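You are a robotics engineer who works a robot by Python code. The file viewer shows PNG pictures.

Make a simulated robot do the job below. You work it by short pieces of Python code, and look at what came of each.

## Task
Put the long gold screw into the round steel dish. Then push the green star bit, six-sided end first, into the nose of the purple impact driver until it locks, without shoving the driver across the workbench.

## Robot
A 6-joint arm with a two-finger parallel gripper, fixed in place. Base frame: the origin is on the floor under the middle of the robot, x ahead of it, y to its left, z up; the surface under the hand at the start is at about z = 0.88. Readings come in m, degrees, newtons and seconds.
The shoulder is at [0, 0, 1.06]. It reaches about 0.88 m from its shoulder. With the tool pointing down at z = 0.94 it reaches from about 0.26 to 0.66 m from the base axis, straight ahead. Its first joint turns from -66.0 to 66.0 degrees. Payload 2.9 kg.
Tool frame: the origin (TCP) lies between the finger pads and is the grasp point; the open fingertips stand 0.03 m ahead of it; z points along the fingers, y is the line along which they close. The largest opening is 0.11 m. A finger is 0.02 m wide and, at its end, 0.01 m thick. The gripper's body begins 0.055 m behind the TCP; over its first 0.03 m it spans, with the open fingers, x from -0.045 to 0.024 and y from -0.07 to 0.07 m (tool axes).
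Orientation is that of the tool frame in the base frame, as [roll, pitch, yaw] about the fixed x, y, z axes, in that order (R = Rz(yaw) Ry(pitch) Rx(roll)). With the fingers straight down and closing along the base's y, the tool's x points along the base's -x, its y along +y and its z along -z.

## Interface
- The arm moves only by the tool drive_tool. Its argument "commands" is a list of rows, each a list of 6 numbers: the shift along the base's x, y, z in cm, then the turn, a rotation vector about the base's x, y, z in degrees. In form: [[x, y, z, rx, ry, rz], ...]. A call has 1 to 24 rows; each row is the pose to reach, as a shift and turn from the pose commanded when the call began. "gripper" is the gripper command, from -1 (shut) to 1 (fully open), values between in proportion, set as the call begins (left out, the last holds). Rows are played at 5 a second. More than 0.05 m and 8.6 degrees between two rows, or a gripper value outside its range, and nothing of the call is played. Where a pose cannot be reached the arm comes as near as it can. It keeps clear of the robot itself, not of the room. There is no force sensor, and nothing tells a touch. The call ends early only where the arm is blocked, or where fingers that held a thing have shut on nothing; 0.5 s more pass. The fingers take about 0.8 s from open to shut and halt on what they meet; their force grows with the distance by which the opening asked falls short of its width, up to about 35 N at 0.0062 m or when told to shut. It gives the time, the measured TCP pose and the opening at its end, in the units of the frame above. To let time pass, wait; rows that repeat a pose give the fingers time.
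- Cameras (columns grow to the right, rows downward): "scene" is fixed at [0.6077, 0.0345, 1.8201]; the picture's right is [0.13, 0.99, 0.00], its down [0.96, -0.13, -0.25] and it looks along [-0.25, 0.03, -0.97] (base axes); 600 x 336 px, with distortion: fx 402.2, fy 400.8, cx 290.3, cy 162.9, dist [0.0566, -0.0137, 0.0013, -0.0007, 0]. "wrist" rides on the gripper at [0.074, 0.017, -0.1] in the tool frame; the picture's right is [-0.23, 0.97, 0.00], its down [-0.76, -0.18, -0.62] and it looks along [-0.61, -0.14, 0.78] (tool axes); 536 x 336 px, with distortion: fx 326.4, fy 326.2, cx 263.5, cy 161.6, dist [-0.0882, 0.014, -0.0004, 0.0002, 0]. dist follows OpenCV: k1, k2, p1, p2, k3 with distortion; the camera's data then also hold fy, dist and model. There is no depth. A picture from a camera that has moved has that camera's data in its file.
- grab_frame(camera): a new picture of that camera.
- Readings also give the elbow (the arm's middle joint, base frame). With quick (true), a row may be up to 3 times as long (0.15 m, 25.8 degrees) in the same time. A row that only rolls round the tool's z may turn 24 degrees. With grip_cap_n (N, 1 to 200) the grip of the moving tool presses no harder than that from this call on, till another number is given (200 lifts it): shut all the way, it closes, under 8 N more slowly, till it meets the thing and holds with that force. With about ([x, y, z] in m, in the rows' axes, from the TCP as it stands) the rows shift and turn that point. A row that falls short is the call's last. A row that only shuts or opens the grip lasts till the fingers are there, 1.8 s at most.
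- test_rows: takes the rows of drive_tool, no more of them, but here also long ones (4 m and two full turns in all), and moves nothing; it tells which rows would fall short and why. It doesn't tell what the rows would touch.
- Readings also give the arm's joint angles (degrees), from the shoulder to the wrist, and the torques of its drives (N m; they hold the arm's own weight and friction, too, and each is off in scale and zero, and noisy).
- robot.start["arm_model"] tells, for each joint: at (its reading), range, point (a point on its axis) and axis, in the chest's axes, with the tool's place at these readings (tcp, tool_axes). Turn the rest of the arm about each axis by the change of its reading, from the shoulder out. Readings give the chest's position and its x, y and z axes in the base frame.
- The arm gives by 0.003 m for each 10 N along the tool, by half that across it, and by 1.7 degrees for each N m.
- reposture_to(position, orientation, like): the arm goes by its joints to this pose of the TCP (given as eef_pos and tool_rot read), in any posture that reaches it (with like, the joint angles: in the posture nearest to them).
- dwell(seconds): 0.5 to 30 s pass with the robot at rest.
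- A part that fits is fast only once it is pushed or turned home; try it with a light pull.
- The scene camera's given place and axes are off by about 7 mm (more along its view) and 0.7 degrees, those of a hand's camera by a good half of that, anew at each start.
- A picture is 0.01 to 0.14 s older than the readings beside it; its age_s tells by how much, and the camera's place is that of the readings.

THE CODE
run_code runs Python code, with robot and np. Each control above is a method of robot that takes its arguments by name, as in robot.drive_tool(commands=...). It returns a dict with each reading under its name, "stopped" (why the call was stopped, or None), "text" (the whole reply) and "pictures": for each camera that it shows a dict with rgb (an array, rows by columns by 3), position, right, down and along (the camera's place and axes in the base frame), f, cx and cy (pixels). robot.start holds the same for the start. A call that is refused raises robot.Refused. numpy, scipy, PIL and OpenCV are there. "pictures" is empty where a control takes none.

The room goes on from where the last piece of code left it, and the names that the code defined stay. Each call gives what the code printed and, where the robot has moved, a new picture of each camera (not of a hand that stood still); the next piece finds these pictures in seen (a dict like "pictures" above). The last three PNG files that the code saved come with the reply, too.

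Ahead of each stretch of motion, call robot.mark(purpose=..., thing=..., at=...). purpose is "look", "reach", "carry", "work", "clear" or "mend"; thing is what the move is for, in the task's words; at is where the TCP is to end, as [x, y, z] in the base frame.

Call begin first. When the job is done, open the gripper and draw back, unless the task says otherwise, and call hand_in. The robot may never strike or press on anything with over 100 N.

Request:
begin()

```text
The code runs in /workdir/runs/start0.
clock: 0.0
eef_pos: [0.2871, 0.3621, 1.2195]
tool_rot: [-179.9, -0.1, 180.0]
gripper_width: 0.1099
joint angles: [-50.8, 19.3, 0.0, 71.8, -5.5, 88.9, 56.3]
joint torques: [0.14, -11.35, -0.59, -5.0, 0.33, -0.09, 0.03]
elbow: [0.0953, 0.1139, 1.3977]
chest position: [0.0001, 0.0022, 1.0618]
chest axes: [[1.0, 0.0, 0.0], [0.0, 1.0, 0.0], [0.0, 0.0, 1.0]]
at 0 s; pictures: scene, wrist
```

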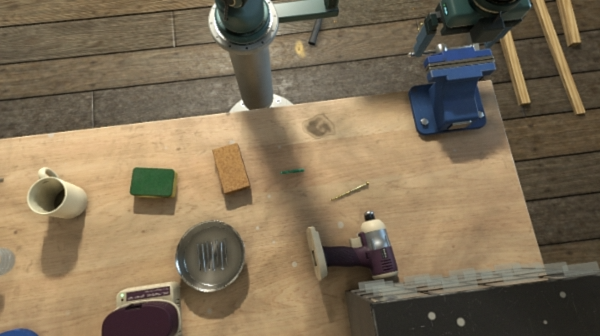

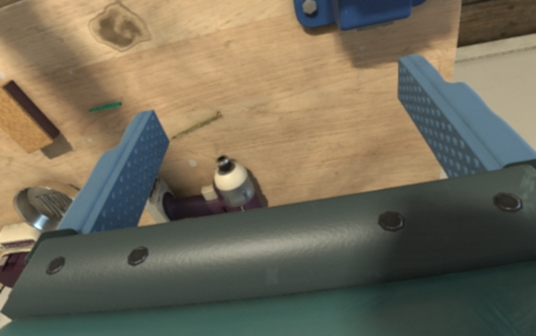

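```python
import pprint, cv2
from PIL import Image
s=robot.start
for k,v in s.items():
    if k!='pictures': print(k, v)
for c,p in s['pictures'].items():
    print(c,{k:v for k,v in p.items() if k!='rgb'})
def crop(p,box,z,name):
    im=Image.fromarray(p['rgb'] if isinstance(p,dict) else p).crop(box)
    im=im.resize((im.width*z,im.height*z),Image.BICUBIC); im.save(name)
crop(s['pictures']['scene'],(260,140,440,310),6,'a.png')
crop(s['pictures']['wrist'],(60,70,300,240),5,'b.png')
crop(s['pictures']['scene'],(0,0,600,336),2,'c.png')
```

```text
stopped None
text clock: 0.0
eef_pos: [0.2871, 0.3621, 1.2195]
tool_rot: [-179.9, -0.1, 180.0]
gripper_width: 0.1099
joint angles: [-50.8, 19.3, 0.0, 71.8, -5.5, 88.9, 56.3]
joint torques: [0.14, -11.35, -0.59, -5.0, 0.33, -0.09, 0.03]
elbow: [0.0953, 0.1139, 1.3977]
chest position: [0.0001, 0.0022, 1.0618]
chest axes: [[1.0, 0.0, 0.0], [0.0, 1.0, 0.0], [0.0, 0.0, 1.0]]
clock 0.0
eef_pos [0.2871, 0.3621, 1.2195]
tool_rot [-179.9, -0.1, 180.0]
gripper_width 0.1099
joint angles [-50.8, 19.3, 0.0, 71.8, -5.5, 88.9, 56.3]
joint torques [0.14, -11.35, -0.59, -5.0, 0.33, -0.09, 0.03]
elbow [0.0953, 0.1139, 1.3977]
chest position [0.0001, 0.0022, 1.0618]
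chest axes [[1.0, 0.0, 0.0], [0.0, 1.0, 0.0], [0.0, 0.0, 1.0]]
arm_model {'at': [-50.79, 19.33, 0.0, 71.79, -5.47, 88.92, 56.26], 'range': [[-64.0, 64.0], [-84.0, 118.0], [0.0, 0.0], [2.0, 147.0], [-84.0, 84.0], [-115.0, 115.0], [-172.0, 172.0]], 'point': [[0.0, 0.0, -0.119], [0.0, 0.0, 0.0], [0.023, 0.0282, 0.104], [0.0942, 0.1154, 0.3369], [0.2539, 0.3112, 0.3611], [0.2876, 0.3616, 0.3599], [0.2875, 0.3617, 0.2939]], 'axis': [[0.0, 0.0, -1.0], [-0.7748, 0.6322, 0.0], [0.0, 0.0, 0.0], [-0.7748, 0.6322, 0.0], [-0.0123, -0.0151, -0.9998], [-0.8316, 0.5554, 0.0019], [-0.0018, 0.0006, -1.0]], 'slides': [False, False, False, False, False, False, False], 'tcp': [0.2872, 0.3617, 0.1589], 'tool_axes': [[-1.0, 0.0, 0.0018], [0.0, 1.0, 0.0006], [-0.0018, 0.0006, -1.0]]}
scene {'position': array([0.6077, 0.0345, 1.8201]), 'right': array([0.1347, 0.9909, 0.    ]), 'down': array([ 0.9591, -0.1304, -0.2512]), 'along': array([-0.2489,  0.0338, -0.9679]), 'f': 402.2, 'cx': 290.3, 'cy': 162.9, 'fy': 400.8, 'dist': array([ 0.0566, -0.0137,  0.0013, -0.0007,  0.    ]), 'model': 'radial', 'age_s': 0.049}
wrist {'position': array([0.215 , 0.3791, 1.3201]), 'right': array([ 0.2272,  0.9739, -0.001 ]), 'down': array([ 0.7622, -0.1771,  0.6226]), 'along': array([ 0.6062, -0.1421, -0.7826]), 'f': 326.4, 'cx': 263.5, 'cy': 161.6, 'fy': 326.2, 'dist': array([-0.0882,  0.014 , -0.0004,  0.0002,  0.    ]), 'model': 'radial', 'age_s': 0.024}
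at 0 s; pictures: a.png, b.png, c.png
```

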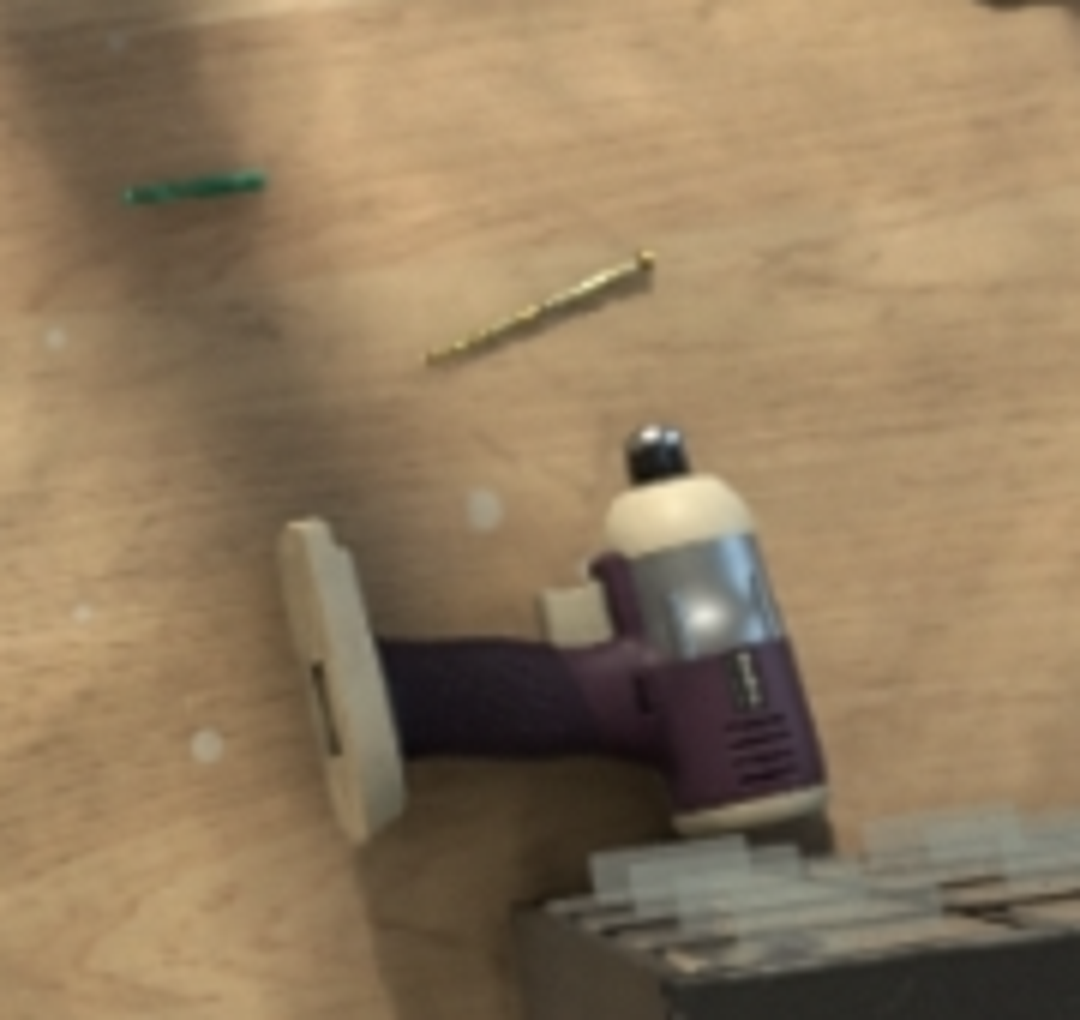

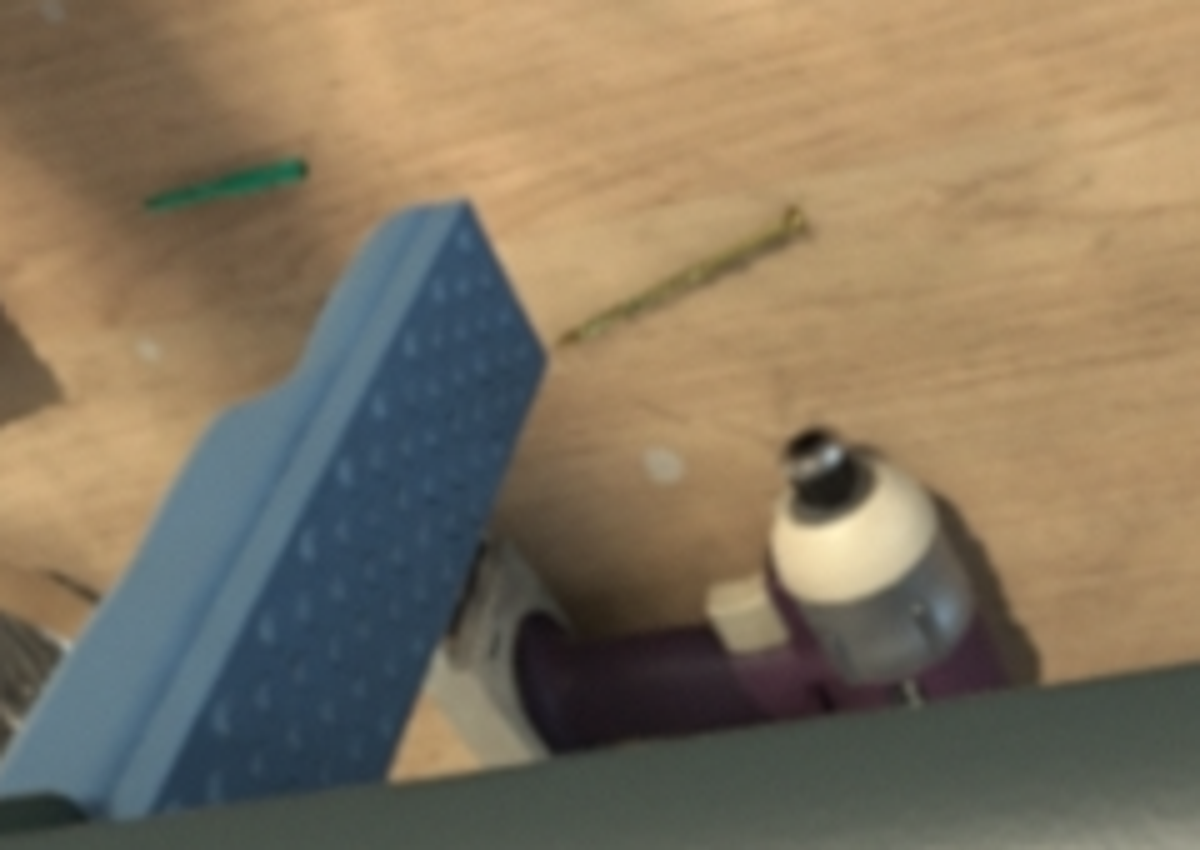

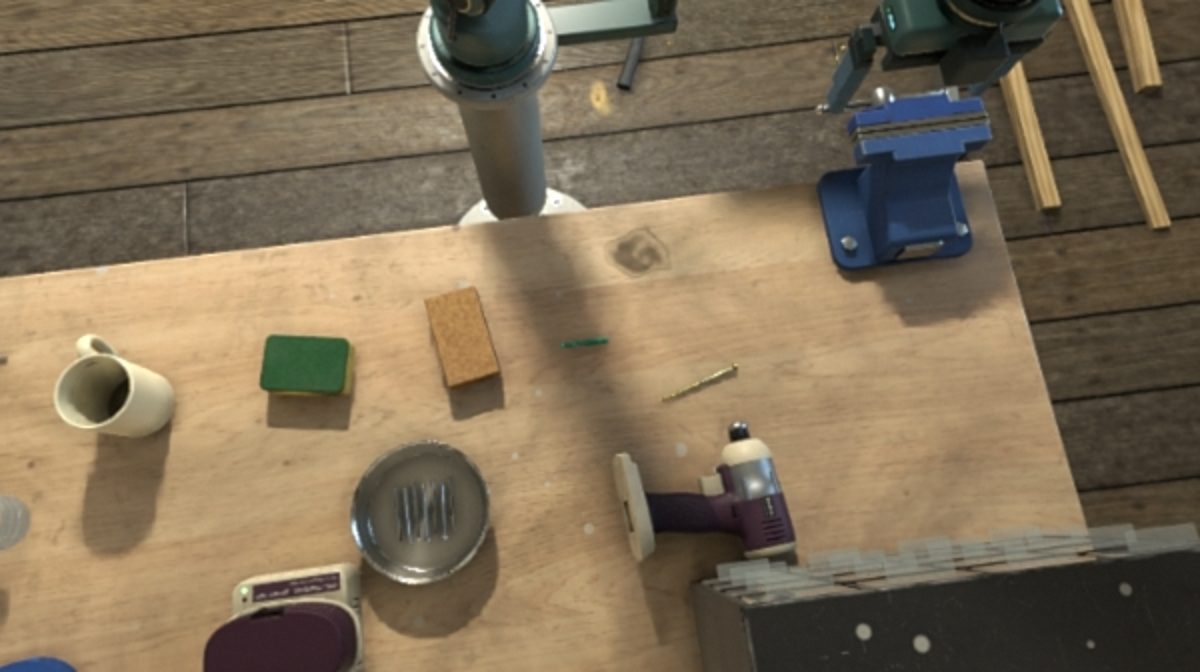

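```python
from scipy.spatial.transform import Rotation as Rot
def KD(p): return np.array([[p['f'],0,p['cx']],[0,p['fy'],p['cy']],[0,0,1.]]), np.array(p['dist'],float)
def Rc(p): 
    M=np.array([p['right'],p['down'],p['along']]).T
    u,_,vt=np.linalg.svd(M); return u@vt
def ray(p,uv):
    K,D=KD(p); n=cv2.undistortPoints(np.array([[uv]],float),K,D)[0,0]
    d=Rc(p)@np.array([n[0],n[1],1]); return np.array(p['position']),d/np.linalg.norm(d)
def onz(p,uv,z):
    o,d=ray(p,uv); return o+d*(z-o[2])/d[2]
def proj(p,X):
    K,D=KD(p); X=np.atleast_2d(X); Xc=(X-p['position'])@Rc(p)
    return cv2.projectPoints(Xc.astype(float),np.zeros(3),np.zeros(3),K,D)[0][:,0]
def tri(obs):
    A=np.zeros((3,3));b=np.zeros(3)
    for p,uv in obs:
        o,d=ray(p,uv);M=np.eye(3)-np.outer(d,d);A+=M;b+=M@o
    X=np.linalg.solve(A,b)
    return X,[np.round(proj(p,X)[0]-uv,1) for p,uv in obs]
S0=s['pictures']['scene'];W0=s['pictures']['wrist']
def un(box,z,uv): return (box[0]+(uv[0]+.5)/z-.5, box[1]+(uv[1]+.5)/z-.5)
fa=lambda uv:un((260,140),6,uv); fb=lambda uv:un((60,70),5,uv)
np.set_printoptions(precision=4,suppress=True)
for n,a,b in [('bitL',(123,197),(147,206)),('bitR',(266,179),(307,167)),('head',(647,260),(797,218)),('tip',(424,360),(557,345)),('spot',(484,509),(662,465)),('spot2',(55,338),(148,349)),('spot3',(118,41),(50,10)),('nose',(653,430),(812,445)),('trig',(575,615),(745,620))]:
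    print(n,tri([(S0,fa(a)),(W0,fb(b))]),onz(S0,fa(a),.88),onz(W0,fb(b),.88))
for uv in [(210,256),(176,256),(245,256),(210,221),(210,291)]: print(uv,onz(S0,uv,.88),onz(S0,uv,.91))
crop(S0,(160,200,270,310),8,'a.png')
crop(S0,(270,155,320,190),20,'b.png')
crop(W0,(80,90,130,125),20,'c.png')
```

```text
bitL (array([0.3911, 0.045 , 0.8748]), [array([2.4, 2.2]), array([-5.1, -2. ])]) [0.3861 0.0399 0.88  ] [0.3944 0.055  0.88  ]
bitR (array([0.3912, 0.1033, 0.8751]), [array([2.5, 2. ]), array([-5. , -2.1])]) [0.3865 0.0976 0.88  ] [0.3944 0.1122 0.88  ]
head (array([0.4433, 0.2483, 0.8793]), [array([2.6, 1.3]), array([-4.1, -1.6])]) [0.4395 0.2425 0.88  ] [0.4471 0.2539 0.88  ]
tip (array([0.4716, 0.1547, 0.8767]), [array([2.7, 1.6]), array([-4.3, -1.6])]) [0.4674 0.1486 0.88  ] [0.4744 0.162  0.88  ]
spot (array([0.5313, 0.1688, 0.872 ]), [array([2.7, 1.4]), array([-3.7, -1.4])]) [0.5279 0.1622 0.88  ] [0.53   0.1778 0.88  ]
spot2 (array([0.4434, 0.011 , 0.87  ]), [array([2.5, 2.2]), array([-4.7, -1.7])]) [0.4392 0.006  0.88  ] [0.4435 0.0252 0.88  ]
spot3 (array([0.325 , 0.0507, 0.8727]), [array([2.1, 2.2]), array([-5.1, -2.3])]) [0.321  0.0462 0.88  ] [0.3284 0.0616 0.88  ]
nose (array([0.5126, 0.2335, 0.9027]), [array([2.9, 1.3]), array([-4.1, -1.5])]) [0.5064 0.2324 0.88  ] [0.5334 0.2314 0.88  ]
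trig (array([0.5766, 0.19  , 0.91  ]), [array([2.6, 1.2]), array([-3.4, -1.2])]) [0.5721 0.1898 0.88  ] [0.6074 0.1814 0.88  ]
(210, 256) [ 0.5579 -0.1422  0.88  ] [ 0.5595 -0.1366  0.91  ]
(176, 256) [ 0.5472 -0.2179  0.88  ] [ 0.5491 -0.2098  0.91  ]
(245, 256) [ 0.569  -0.0639  0.88  ] [ 0.5702 -0.0608  0.91  ]
(210, 221) [ 0.4792 -0.1359  0.88  ] [ 0.4833 -0.1304  0.91  ]
(210, 291) [ 0.633  -0.1481  0.88  ] [ 0.6322 -0.1423  0.91  ]
at 0 s; pictures: a.png, b.png, c.png
```

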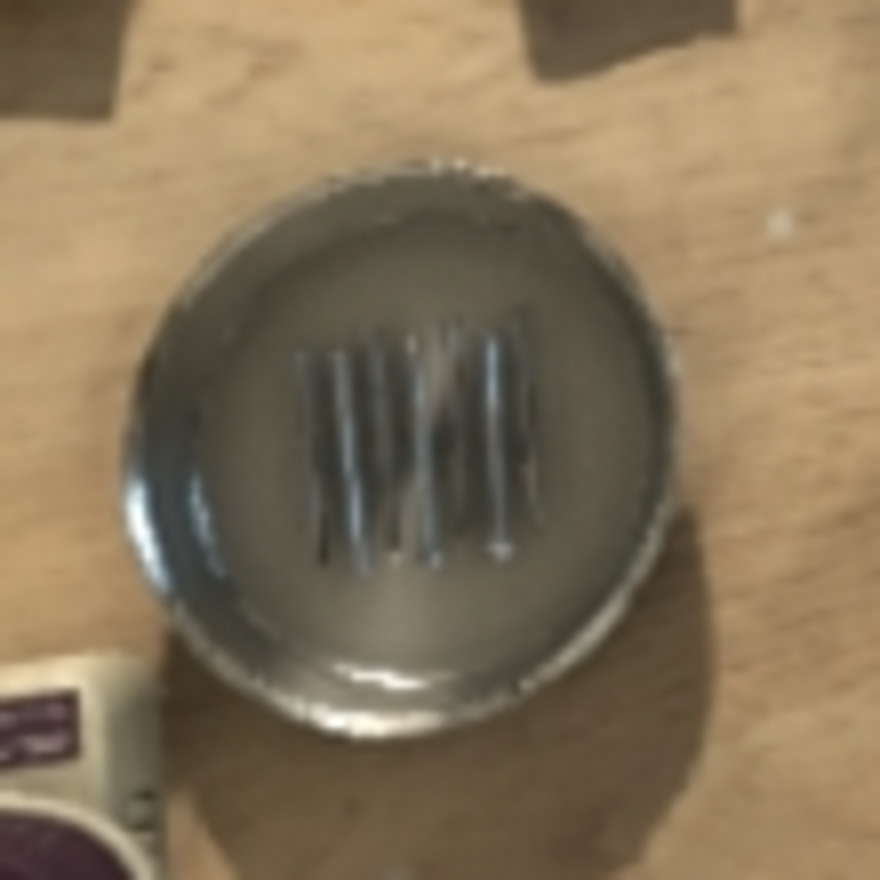

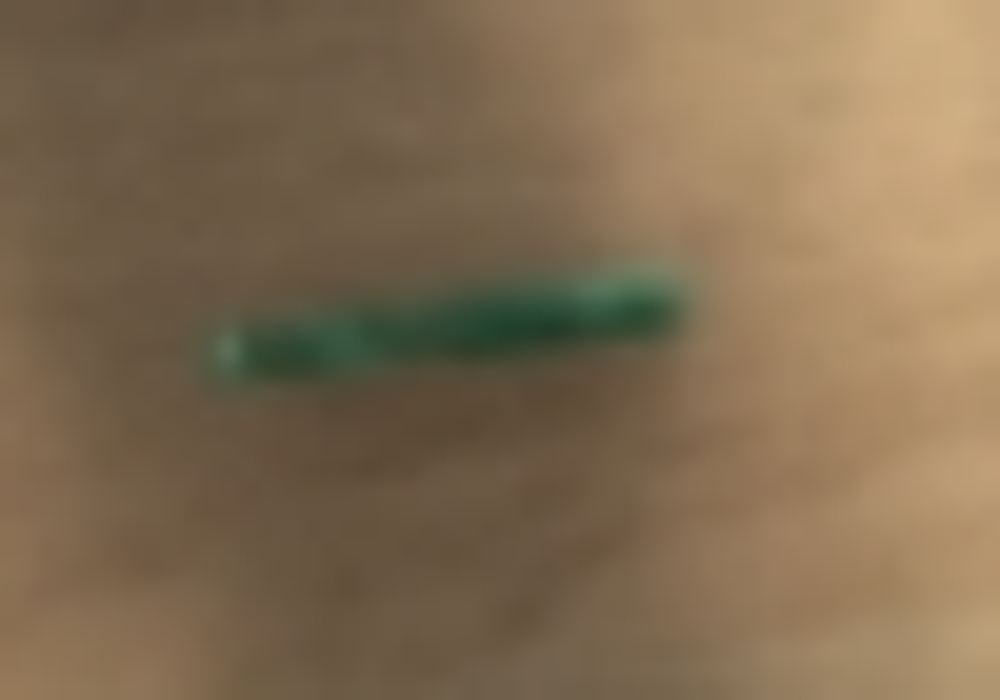

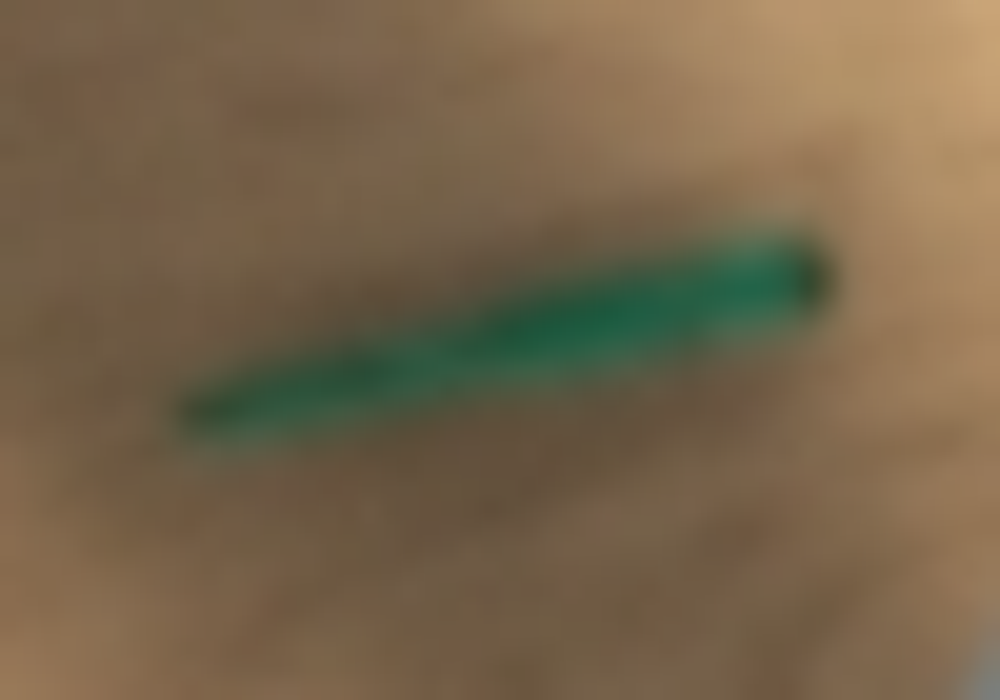

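```python
from scipy.optimize import least_squares
from scipy.interpolate import CubicSpline, PchipInterpolator
AM=s['arm_model']
def fk(q):
    R=np.eye(3);t=np.zeros(3)
    for i in range(7):
        a=np.array(AM['axis'][i]);
        if np.linalg.norm(a)<.5: continue
        a=a/np.linalg.norm(a);p=np.array(AM['point'][i])
        Ri=Rot.from_rotvec(a*np.radians(q[i]-AM['at'][i])).as_matrix()
        t=R@(p-Ri@p)+t;R=R@Ri
    return R@np.array(AM['tcp'])+t+[0,0,1.06],R@np.array(AM['tool_axes']).T
def ik(p,R,q0):
    def f(x):
        q=np.insert(x,2,0);pp,RR=fk(q)
        return np.r_[(pp-p)*10,Rot.from_matrix(RR@R.T).as_rotvec()]
    r=least_squares(f,np.delete(np.array(q0,float),2));return np.round(np.insert(r.x,2,0),1),round(r.cost,6)
def Rz(a): return Rot.from_euler('z',a,degrees=True).as_matrix()
def Ry(a): return Rot.from_euler('y',a,degrees=True).as_matrix()
def Rx(a): return Rot.from_euler('x',a,degrees=True).as_matrix()
def ori(yaw,tilt=0,roll=0):
    # tool x toward azimuth yaw; tilt>0: fingers lean to point toward that azimuth; roll about that azimuth
    return Rz(yaw)@Rx(roll)@Ry(-tilt)@Rx(180)
print(ori(0,30))
q0=[-25,40,0,90,0,50,100]
print('screw',ik([.457,.2,.91],ori(107),q0))
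print('dish',ik([.56,-.135,.92],ori(90),q0))
for t in (0,20,30,45):
    print('bitA',t,ik([.39,.06,.905],ori(90,t),q0), 'bitB',ik([.39,.06,.905],ori(270,-t),[-10,40,0,90,0,50,-80]))
    for r in (-60,-30,0,30,60):
        print('   insA',t,r,ik([.46,.228,.925],ori(6.5,t,r),[-25,40,0,90,0,50,180]))
```

```text
[[ 0.866 -0.     0.5  ]
 [ 0.    -1.    -0.   ]
 [ 0.5    0.    -0.866]]
screw (array([-23.6,  41. ,   0. ,  95.6,   0. ,  43.4,  96.6]), np.float64(0.0))
dish (array([13.6, 50.2,  0. , 73.9,  0. , 55.9, 76.4]), np.float64(0.0))
bitA 0 (array([ -8.7,  30.6,   0. , 119.2,   0. ,  30.3,  98.7]), np.float64(0.0)) bitB (array([ -8.8,  30.5,   0. , 119.2,   0. ,  30.3, -81.2]), np.float64(0.0))
   insA 0 -60 (array([-47.5,  85.2,   0. ,  21.4, 120.3,  40. , 107.1]), np.float64(0.000208))
   insA 0 -30 (array([-41.1,  52.8,   0. ,  76.2,  51.7,  58.4, 171.3]), np.float64(0.0))
   insA 0 0 (array([-26.4,  41.2,   0. ,  91.5,   0. ,  47.2, 199.9]), np.float64(0.0))
   insA 0 30 (array([-11. ,  42.7,   0. ,  97.1, -36. ,  32. , 206.2]), np.float64(0.0))
   insA 0 60 (array([  0. ,  54.4,   0. ,  95.5, -66. ,  19.7, 204.2]), np.float64(0.0))
bitA 20 (array([  4.7,  32.5,   0. , 120.1, -22.5,  27.2,  95.7]), np.float64(0.0)) bitB (array([  4.7,  32.5,   0. , 120.1, -22.5,  27.2, -84.3]), np.float64(0.0))
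   insA 20 -60 (array([-52.1,  62.9,   0. ,  77.1,  80.3,  34.4, 159.9]), np.float64(0.0))
   insA 20 -30 (array([-44.3,  45.1,   0. ,  95.3,  43.3,  32.2, 186.2]), np.float64(0.0))
   insA 20 0 (array([-30.5,  35.2,   0. , 107.2,   8.5,  19. , 199.9]), np.float64(0.0))
   insA 20 30 (array([-13.9,  36.3,   0. , 113.4, -25. ,   3.8, 200.5]), np.float64(0.0))
   insA 20 60 (array([ -0.9,  48.7,   0. , 113.2, -58. ,  -5.8, 192.9]), np.float64(0.0))
bitA 30 (array([ 10.8,  35.6,   0. , 119.6, -33.3,  26.6,  94. ]), np.float64(0.0)) bitB (array([ 10.8,  35.6,   0. , 119.7, -33.3,  26.6, -86. ]), np.float64(0.0))
   insA 30 -60 (array([-53.5,  59.1,   0. ,  88.6,  73.8,  24.1, 170.3]), np.float64(0.0))
   insA 30 -30 (array([-46. ,  43.4,   0. , 103.1,  43.5,  18.8, 191.2]), np.float64(0.0))
   insA 30 0 (array([-32.9,  34.2,   0. , 113.8,  12.9,   4.5, 202.2]), np.float64(0.0))
   insA 30 30 (array([-16.3,  35.1,   0. , 120. , -20.4, -11.4, 200.5]), np.float64(0.0))
   insA 30 60 (array([ -2.5,  47.8,   0. , 120.2, -56.6, -20.2, 189. ]), np.float64(0.0))
bitA 45 (array([ 18.5,  42.4,   0. , 117.7, -48.7,  26.9,  92. ]), np.float64(0.0)) bitB (array([ 18.5,  42.3,   0. , 117.7, -48.7,  26.9, -88. ]), np.float64(0.0))
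   insA 45 -60 (array([-54.9,  56.4,   0. , 102.2,  70.4,   6.8, 181.8]), np.float64(0.0))
   insA 45 -30 (array([-48.4,  43.6,   0. , 113. ,  47.3,  -1.4, 199.4]), np.float64(0.0))
   insA 45 0 (array([-37. ,  35.7,   0. , 122. ,  22.1, -17.1, 209.4]), np.float64(0.0))
   insA 45 30 (array([-21.5,  36.2,   0. , 127.5, -11.2, -34.9, 205.6]), np.float64(0.0))
   insA 45 60 (array([ -6.6,  49. ,   0. , 127.9, -57.4, -43.4, 183.7]), np.float64(0.0))
at 0 s; pictures: none, as the robot has not moved
```

```python
cmd_p=np.array([0.2871,0.3621,1.2195]);cmd_R=ori(180)
LOG=[dict(n='start',p=cmd_p.copy(),R=cmd_R.copy(),r=s,W=W0,S=S0)]
def rows_for(wps,v=0.035,w=7.0,nmin=2):
    # wps: list of (p,(yaw,tilt,roll)); flowing path through them
    P=np.array([cmd_p]+[np.array(a,float) for a,_ in wps]);E=np.array([cmd_e]+[list(b)+[0]*(3-len(b)) for _,b in wps],float)
    d=[max(np.linalg.norm(P[i+1]-P[i])/v,np.linalg.norm(E[i+1]-E[i])/w,1e-3) for i in range(len(wps))]
    T=np.r_[0,np.cumsum(d)];f=PchipInterpolator(T,np.c_[P,E])
    tt=np.linspace(0,T[-1],400);Y=f(tt);dl=np.maximum(np.linalg.norm(np.diff(Y[:,:3],axis=0),axis=1)/v,np.linalg.norm(np.diff(Y[:,3:],axis=0),axis=1)/w)+1e-9
    L=np.r_[0,np.cumsum(dl)];n=max(nmin,int(np.ceil(L[-1]+1.1)))
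    st=np.ones(n);st[0]=.5;st[-1]=.4
    u=np.cumsum(st)/st.sum();Y=f(np.interp(u*L[-1],L,tt))
    return Y
cmd_e=[180,0,0]
def torows(Y): return [[float(x) for x in np.r_[(y[:3]-cmd_p)*100,np.degrees(Rot.from_matrix(ori(*y[3:])@cmd_R.T).as_rotvec())]] for y in Y]
def play(Y,name,**kw):
    global cmd_p,cmd_R,cmd_e
    r=robot.drive_tool(commands=torows(Y),**kw)
    cmd_p=np.array(Y[-1][:3]);cmd_e=list(Y[-1][3:]);cmd_R=ori(*cmd_e)
    print(name,len(Y),'rows; stopped:',r['stopped'],'| cmd',cmd_p,np.round(cmd_e,1));print(r['text'].split('elbow')[0])
    LOG.append(dict(n=name,p=cmd_p.copy(),R=cmd_R.copy(),r=r,W=r['pictures'].get('wrist'),S=r['pictures'].get('scene')))
    return r
def go(wps,name,v=.035,w=7,nmin=2,**kw): return play(rows_for(wps,v,w,nmin),name,**kw)
def snap():
    a=robot.grab_frame(camera='wrist');b=robot.grab_frame(camera='scene')
    LOG[-1]['W']=a['pictures']['wrist'];LOG[-1]['S']=b['pictures']['scene'];LOG[-1]['r2']=a
    return LOG[-1]['W'],LOG[-1]['S']
def gw(w): return w/.11*2-1
robot.mark(purpose='reach',thing='long gold screw',at=[0.457,0.205,0.911])
r=go([((.375,.27,1.06),(168,))],'P1')
W1,S1=snap()
print(LOG[-1]['r2']['text']);print({k:v for k,v in W1.items() if k!='rgb'})
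crop(W1,(0,0,536,336),2,'a.png')
```

```text
P1 7 rows; stopped: None | cmd [0.375 0.27  1.06 ] [168.   0.   0.]
clock: 2.0
eef_pos: [0.3765, 0.2691, 1.0599]
tool_rot: [179.9, -0.2, 167.9]
gripper_width: 0.1099
joint angles: [-35.4, 23.6, 0.0, 94.8, -0.8, 61.6, 48.1]
joint torques: [-0.3, -12.47, -0.74, -4.81, 0.4, -0.04, -0.02]

taken
{'position': array([0.3081, 0.3023, 1.1614]), 'right': array([0.4258, 0.9048, 0.0007]), 'down': array([ 0.7111, -0.3351,  0.6181]), 'along': array([ 0.5595, -0.2627, -0.7861]), 'f': 326.4, 'cx': 263.5, 'cy': 161.6, 'fy': 326.2, 'dist': array([-0.0882,  0.014 , -0.0004,  0.0002,  0.    ]), 'model': 'radial', 'age_s': 0.029}
at 2 s; pictures: scene, wrist, a.png
```

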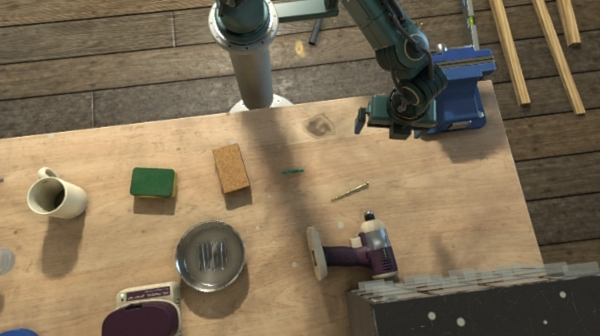

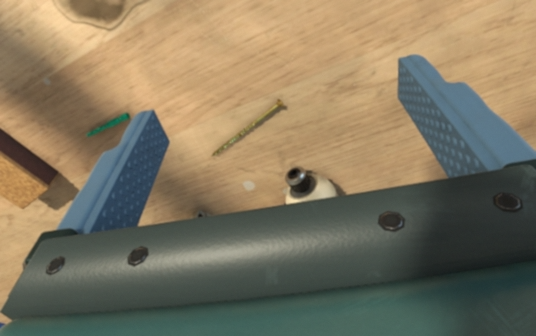

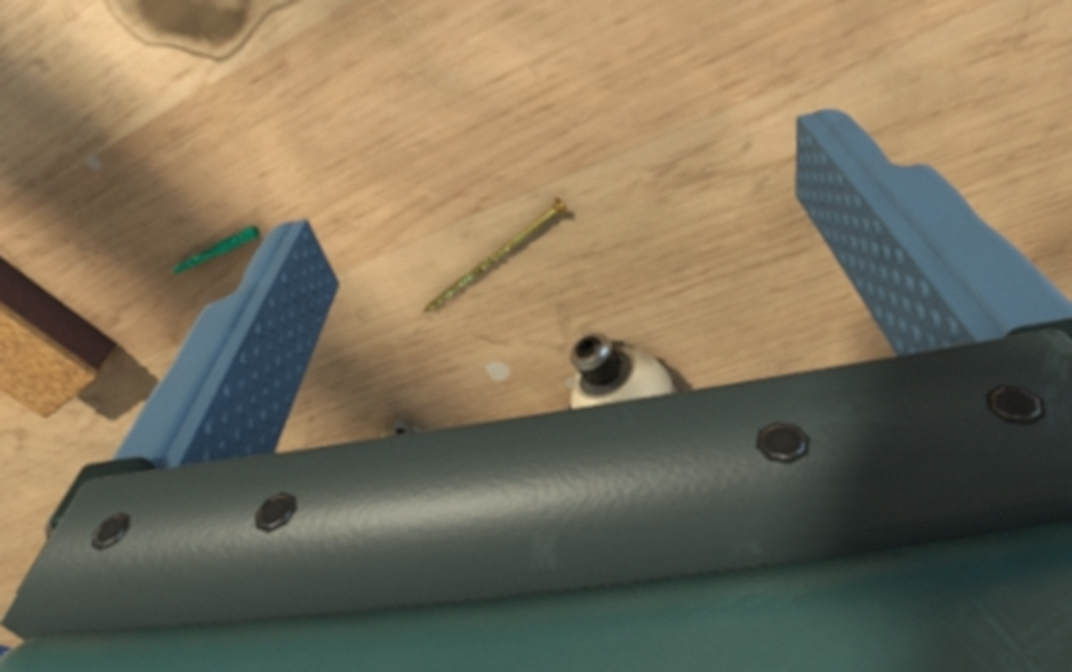

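```python
def avg(cam,n=8):
    ps=[robot.grab_frame(camera=cam)['pictures'][cam] for _ in range(n)]
    A=np.array([p['rgb'] for p in ps],float);p=dict(ps[-1]);p['rgbf']=A.mean(0);p['rgb']=np.round(p['rgbf']).astype(np.uint8)
    p['sd']=A.std(0).mean();p['psd']=np.std([q['position'] for q in ps],0)
    return p
def snap(n=6):
    W=avg('wrist',n);S=avg('scene',n);LOG[-1]['W']=W;LOG[-1]['S']=S;return W,S
W1,S1=snap();print(W1['sd'],W1['psd'],S1['sd'])
crop(W1,(270,155,350,210),12,'a.png')
crop(W1,(75,100,145,145),14,'b.png')
crop(S1,(340,200,420,295),10,'c.png')
f2=lambda uv:un((0,0),2,uv)
for n,b,c in [('bitL',(147,206),(173,271)),('bitR',(307,167),(258,231)),('head',(797,218),(563,205)),('tip',(557,345),(425,311)),('spot',(662,465),(497,371)),('spot3',(50,10),(94,162)),('nose',(812,440),(588,347))]:
    print(n,tri([(W0,fb(b)),(W1,f2(c))]),onz(W1,f2(c),.88))
```

```text
5.400004590724985 [0. 0. 0.] 0.7130819858616579
bitL (array([0.3967, 0.0515, 0.8764]), [array([-0.2,  0.6]), array([ 0.1, -0.9])]) [0.3964 0.0538 0.88  ]
bitR (array([0.402 , 0.1011, 0.8633]), [array([-0.3,  0.5]), array([ 0.3, -0.9])]) [0.3974 0.1113 0.88  ]
head (array([0.446 , 0.2553, 0.8849]), [array([0.3, 0.8]), array([-0.7, -1.2])]) [0.4499 0.2547 0.88  ]
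tip (array([0.361 , 0.2576, 1.0728]), [array([0.6, 0.1]), array([-1.5,  0. ])]) [0.4768 0.1618 0.88  ]
spot (array([0.5115, 0.1893, 0.906 ]), [array([-0.2,  0.1]), array([ 0.3, -0.3])]) [0.5325 0.1773 0.88  ]
spot3 (array([0.3329, 0.0492, 0.8632]), [array([-0.1,  0.2]), array([ 0.1, -0.3])]) [0.3317 0.0631 0.88  ]
nose (array([0.5092, 0.2417, 0.9132]), [array([-0.5,  1. ]), array([ 0.6, -1.7])]) [0.5381 0.232  0.88  ]
at 2 s; pictures: a.png, b.png, c.png
```

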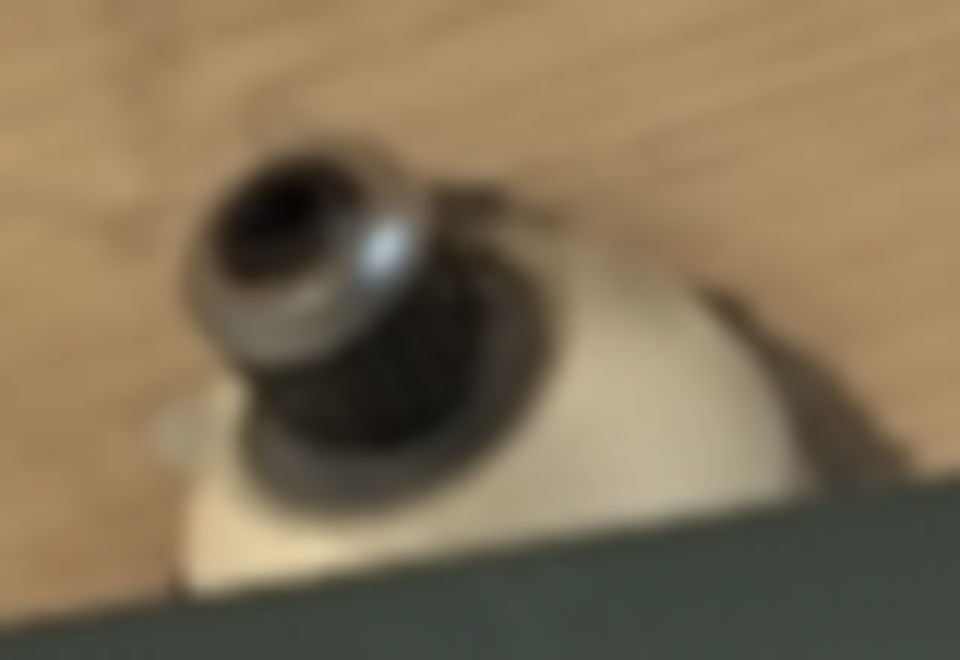

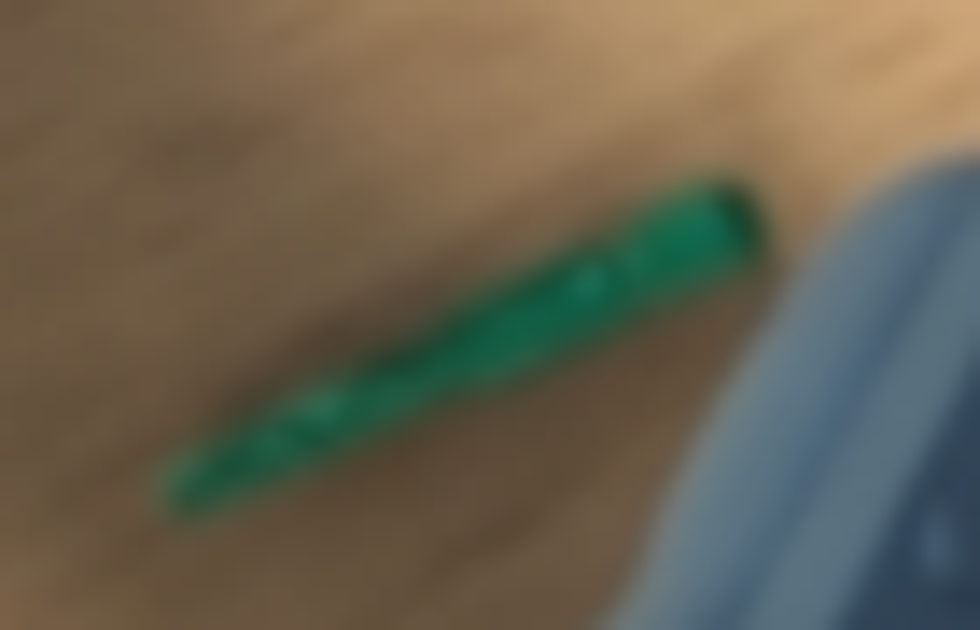

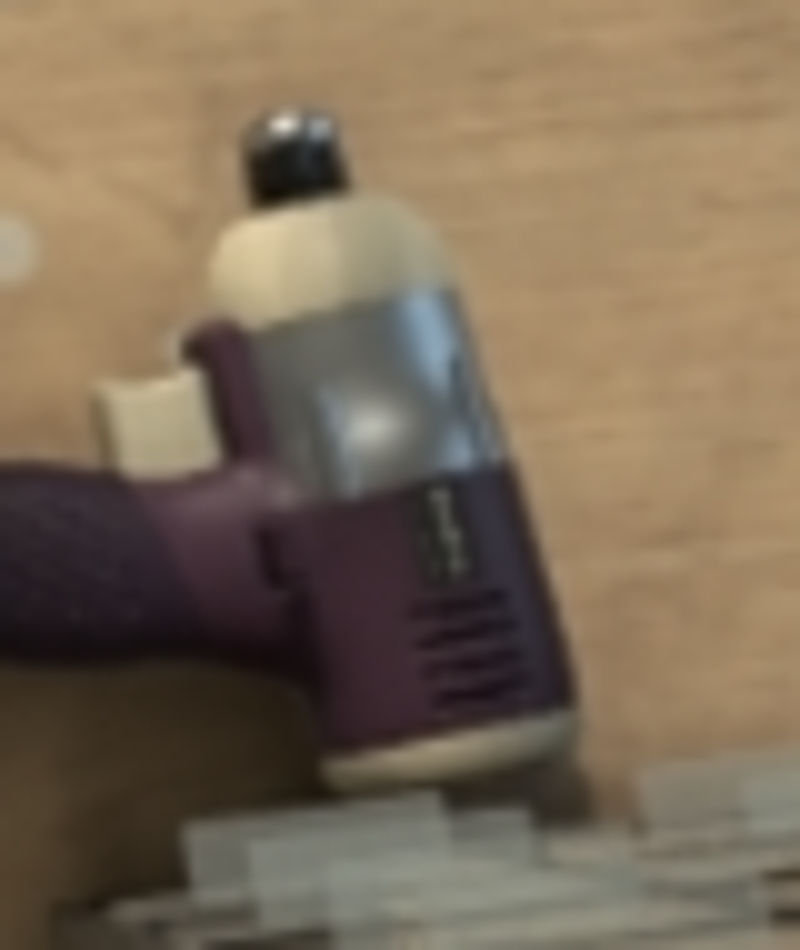

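```python
CAMp=np.array([0.074,0.017,-0.1]);Rt0=Rot.from_euler('xyz',s['tool_rot'],degrees=True).as_matrix()
for L in LOG:
    Rt=Rot.from_euler('xyz',L['r']['tool_rot'],degrees=True).as_matrix()
    print(Rt.T@(L['W']['position']-L['r']['eef_pos']),(Rt.T@Rc(L['W'])).T.ravel(), fk(L['r']['joint angles'])[0])
CAMR=Rt0.T@Rc(W0)
def vcam(p,R,cp=None,cR=None):
    cp=CAMp if cp is None else cp;cR=CAMR if cR is None else cR
    M=R@cR;d={k:W0[k] for k in('f','fy','cx','cy','dist')};d.update(position=np.array(p)+R@cp,right=M[:,0],down=M[:,1],along=M[:,2]);return d
pts=np.array([[.512,.241,.91],[.45,.2547,.882],[.477,.162,.882],[.397,.111,.882]])
for p,e in [((.46,.222,.955),(160,-20)),((.46,.222,.96),(155,-15))]:
    c=vcam(p,ori(*e));print(c['position'],proj(c,pts).ravel())
r=go([((.46,.222,.958),(156,-17))],'P2')
W2,S2=snap()
crop(W2,(0,0,536,336),2,'a.png')
u=proj(W2,pts[0])[0].astype(int);b2=(u[0]-50,u[1]-40,u[0]+50,u[1]+40);print(b2)
crop(W2,b2,10,'b.png')
```

```text
[ 0.0723  0.0168 -0.1005] [-0.2271  0.9739 -0.0011 -0.7611 -0.1782 -0.6236 -0.6075 -0.1408  0.7817] [0.2871 0.3617 1.2191]
[ 0.0742  0.0183 -0.1012] [-0.2267  0.974   0.0002 -0.7634 -0.1775 -0.6211 -0.6049 -0.1409  0.7837] [0.3758 0.2697 1.0607]
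[0.3683 0.2735 1.0237] [336.3068 114.3598 300.4273 -16.1548 187.9031 101.4696  14.881   62.205 ]
[0.3789 0.2786 1.0374] [342.2019 112.2535 295.634  -13.7009 199.5624 109.993   40.2499  78.6434]
P2 6 rows; stopped: None | cmd [0.46  0.222 0.958] [156. -17.   0.]
clock: 3.6
eef_pos: [0.4609, 0.2206, 0.9585]
tool_rot: [-180.0, 16.9, 156.2]
gripper_width: 0.1099
joint angles: [-33.0, 34.6, 0.0, 99.6, 17.2, 35.2, 45.7]
joint torques: [0.06, -13.4, -0.67, -4.31, 0.66, -0.37, -0.02]

(np.int64(293), np.int64(69), np.int64(393), np.int64(149))
at 4 s; pictures: scene, wrist, a.png, b.png
```

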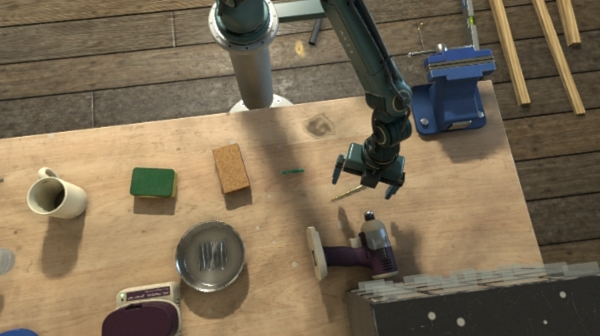

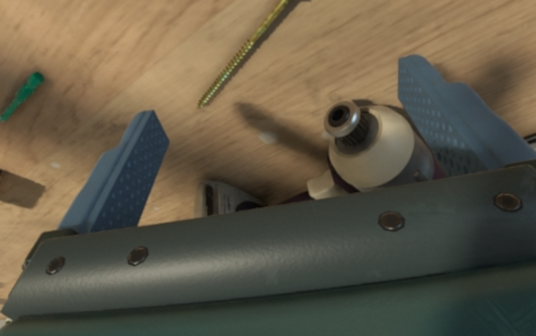

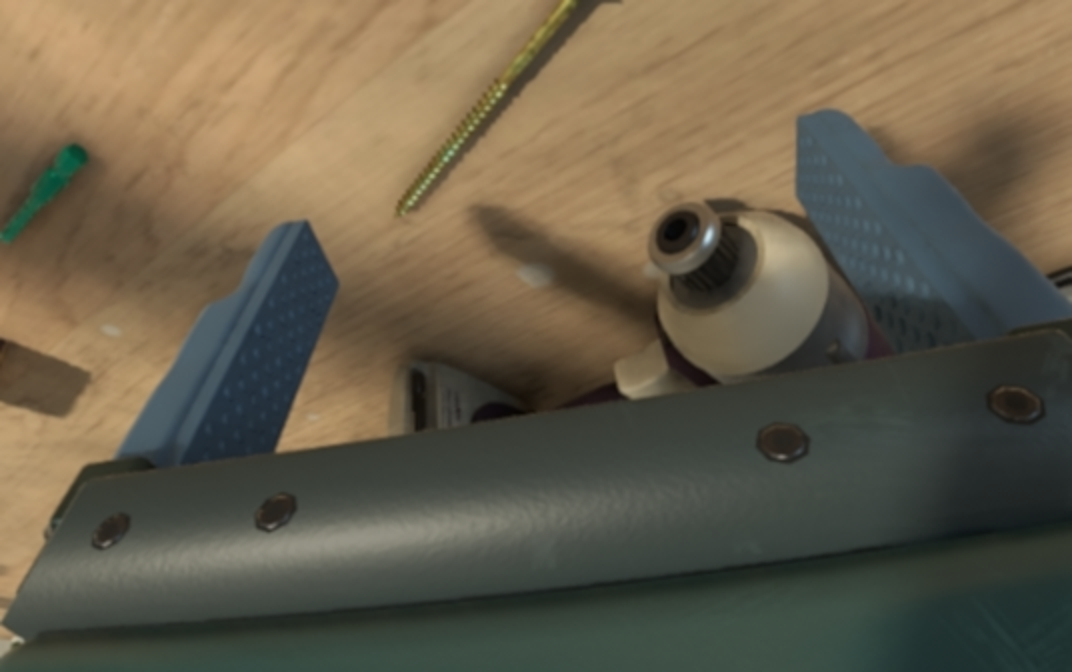

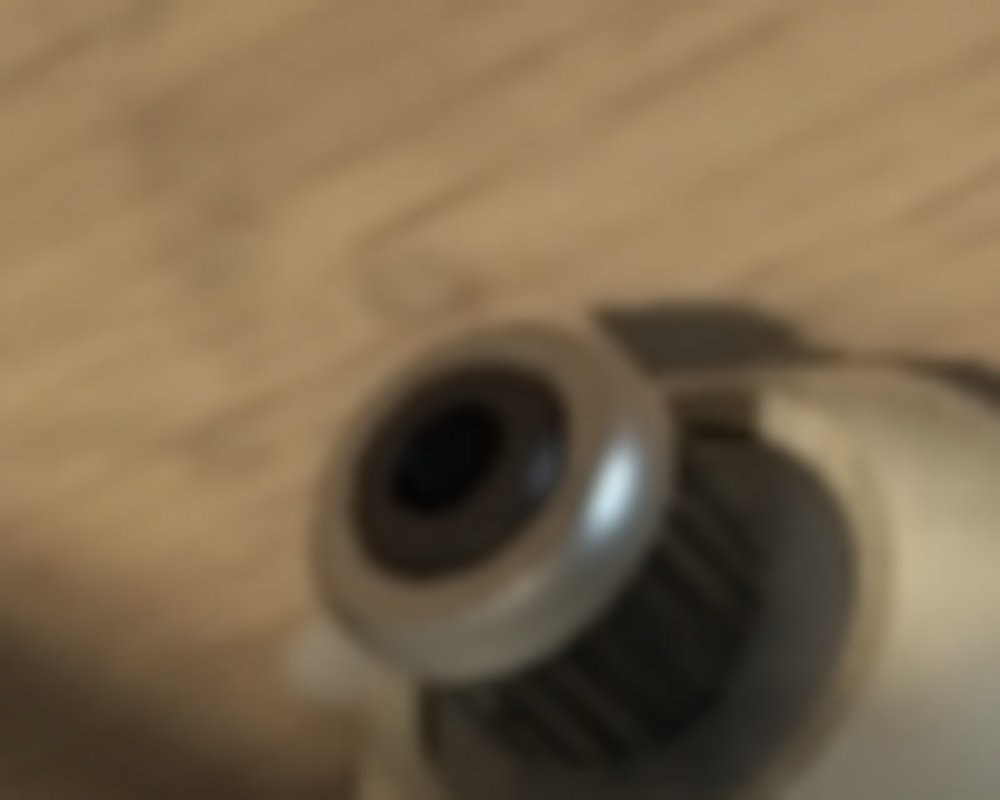

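```python
W2=avg('wrist',30);LOG[-1]['W']=W2
print(tri([(W0,fb((812,440))),(W1,un((270,155),12,(283,212))),(W2,un(b2,10,(447,457)))]))
def rect(p,C,ex,ey,half,res,interp=cv2.INTER_CUBIC):
    hx,hy=(half,half) if np.isscalar(half) else half
    a=np.arange(-hx,hx,res);b=np.arange(-hy,hy,res);A,B=np.meshgrid(a,b)
    X=np.array(C)+A[...,None]*np.array(ex)+B[...,None]*np.array(ey)
    uv=fproj(p,X.reshape(-1,3)).reshape(len(b),len(a),2).astype(np.float32)
    return cv2.remap(p.get('rgbf',p['rgb']).astype(np.float32),uv[...,0],uv[...,1],interp)
def fproj(p,X):
    Xc=(np.atleast_2d(X)-p['position'])@Rc(p);z=np.maximum(Xc[:,2],1e-4);x=Xc[:,0]/z;y=Xc[:,1]/z;k1,k2,p1,p2,_=p['dist'];r2=x*x+y*y;g=1+k1*r2+k2*r2*r2
    return np.c_[p['f']*(x*g+2*p1*x*y+p2*(r2+2*x*x))+p['cx'],p['fy']*(y*g+p1*(r2+2*y*y)+2*p2*x*y)+p['cy']]
N=tri([(W0,fb((812,440))),(W1,un((270,155),12,(283,212))),(W2,un(b2,10,(447,457)))])[0]
im=rect(W2,N,Rz(6.5)@[0,-1,0],[0,0,-1],.012,.00003,cv2.INTER_LANCZOS4)
Image.fromarray(np.clip(im*3.5,0,255).astype(np.uint8)).save('a.png')
a=W2['rgbf'][98:134,320:360];a=cv2.resize(a,None,fx=24,fy=24,interpolation=cv2.INTER_LANCZOS4)
Image.fromarray(np.clip(a*3.5,0,255).astype(np.uint8)).save('b.png')
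crop(W2,(0,60,60,130),14,'c.png')
```

```text
(array([0.5089, 0.2403, 0.9129]), [array([-1.4,  0.9]), array([-0.2, -0.6]), array([ 3.6, -2.9])])
at 4 s; pictures: a.png, b.png, c.png
```

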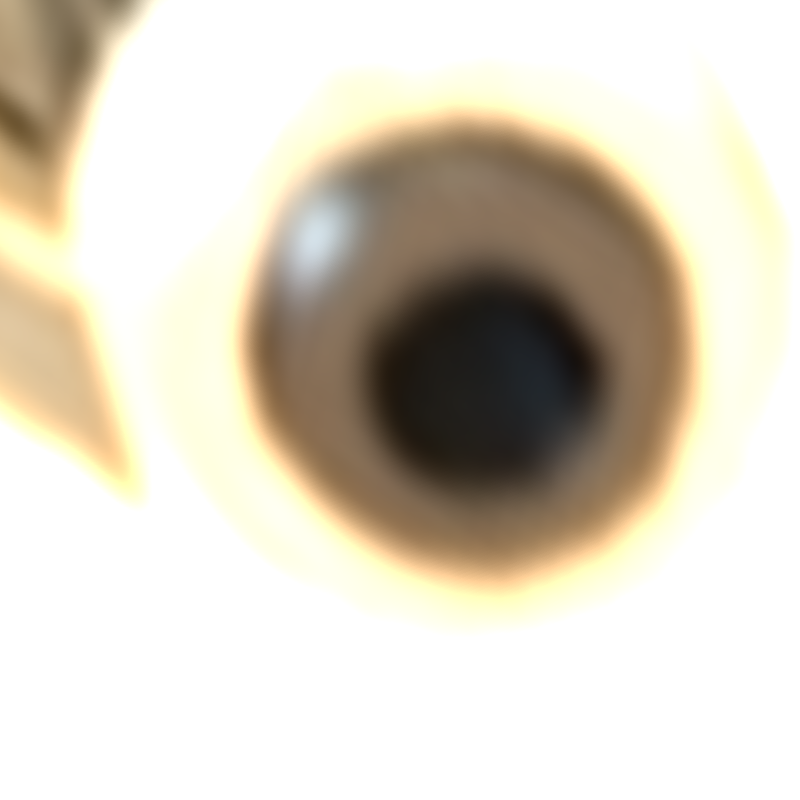

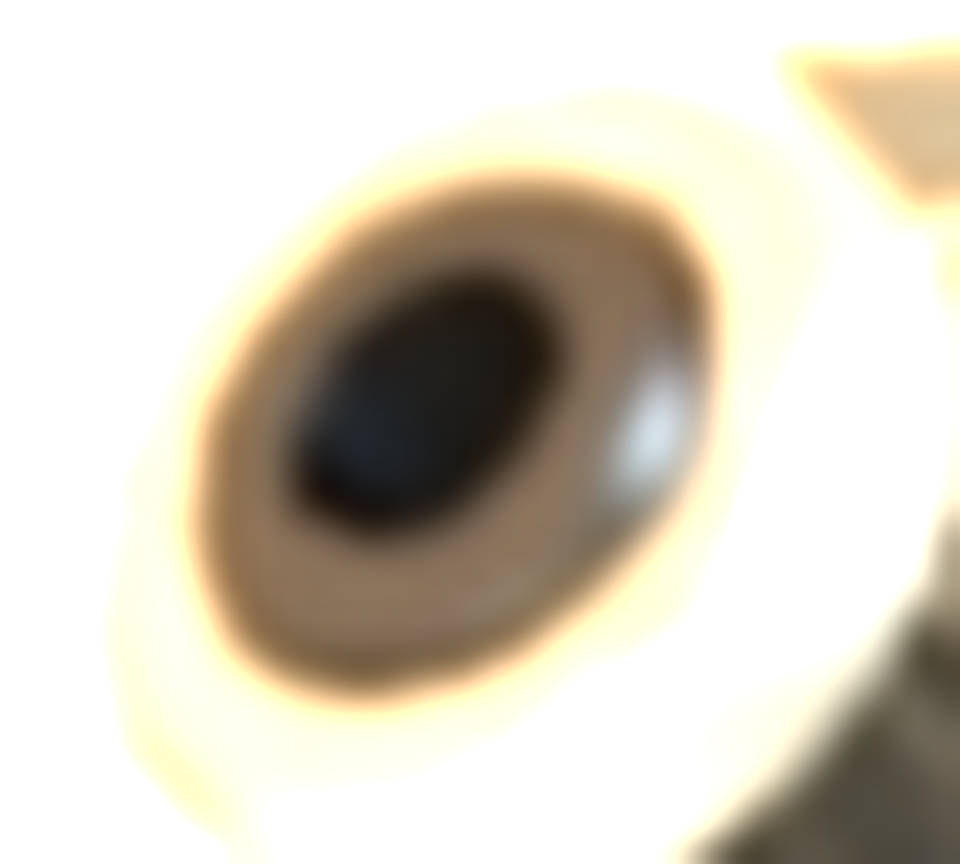

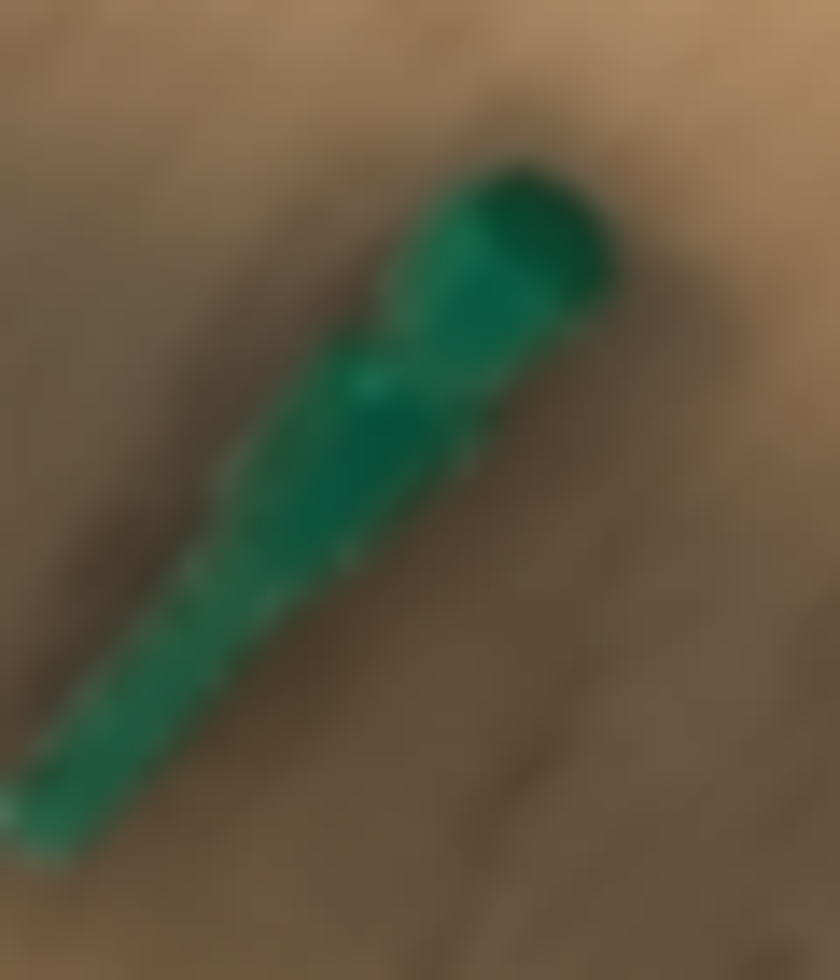

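```python
from scipy import ndimage as ndi
def harm(im,c,r0,r1,lev):
    th=np.radians(np.arange(0,360,3));rr=np.arange(r0,r1,.5);out=[]
    for t in th:
        v=ndi.map_coordinates(im,[c[1]+rr*np.sin(t),c[0]+rr*np.cos(t)],order=1)
        i=np.argmax(np.gradient(ndi.gaussian_filter1d(v,8))) if lev is None else np.argmax(v>lev);out.append(rr[i])
    out=np.array(out)*.03;F=np.fft.rfft(out)/len(out)*2
    print('r',out.mean().round(2),[(k,round(abs(F[k]),3),round(np.degrees(-np.angle(F[k]))/k)) for k in range(1,10)])
g=im.mean(2)
harm(g,(483,380),60,150,19);harm(g,(483,380),60,150,None);harm(g,(470,350),185,270,62)
r=go([((.463,.209,.94),(106,))],'P3',gripper=gw(.032))
W3,S3=snap()
crop(W3,(0,0,536,336),2,'a.png')
```

```text
r 3.4 [(1, np.float64(0.042), 138), (2, np.float64(0.134), -21), (3, np.float64(0.04), -18), (4, np.float64(0.072), 1), (5, np.float64(0.054), -4), (6, np.float64(0.045), 6), (7, np.float64(0.018), 8), (8, np.float64(0.02), 14), (9, np.float64(0.015), -13)]
r 3.44 [(1, np.float64(0.068), 83), (2, np.float64(0.095), 0), (3, np.float64(0.01), 16), (4, np.float64(0.065), 14), (5, np.float64(0.032), -4), (6, np.float64(0.025), 10), (7, np.float64(0.027), 3), (8, np.float64(0.034), 16), (9, np.float64(0.028), -12)]
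r 6.91 [(1, np.float64(0.134), -33), (2, np.float64(0.147), 69), (3, np.float64(0.108), 54), (4, np.float64(0.109), -13), (5, np.float64(0.109), 32), (6, np.float64(0.056), 3), (7, np.float64(0.082), -16), (8, np.float64(0.064), 12), (9, np.float64(0.082), -4)]
P3 9 rows; stopped: None | cmd [0.463 0.209 0.94 ] [106.   0.   0.]
clock: 5.8
eef_pos: [0.4628, 0.2081, 0.9405]
tool_rot: [-179.9, 0.0, 105.9]
gripper_width: 0.0322
joint angles: [-24.2, 39.1, 0.0, 92.2, -0.1, 48.8, 98.4]
joint torques: [0.31, -13.9, -0.66, -4.33, 0.22, -0.02, 0.07]
at 6 s; pictures: scene, wrist, a.png
```

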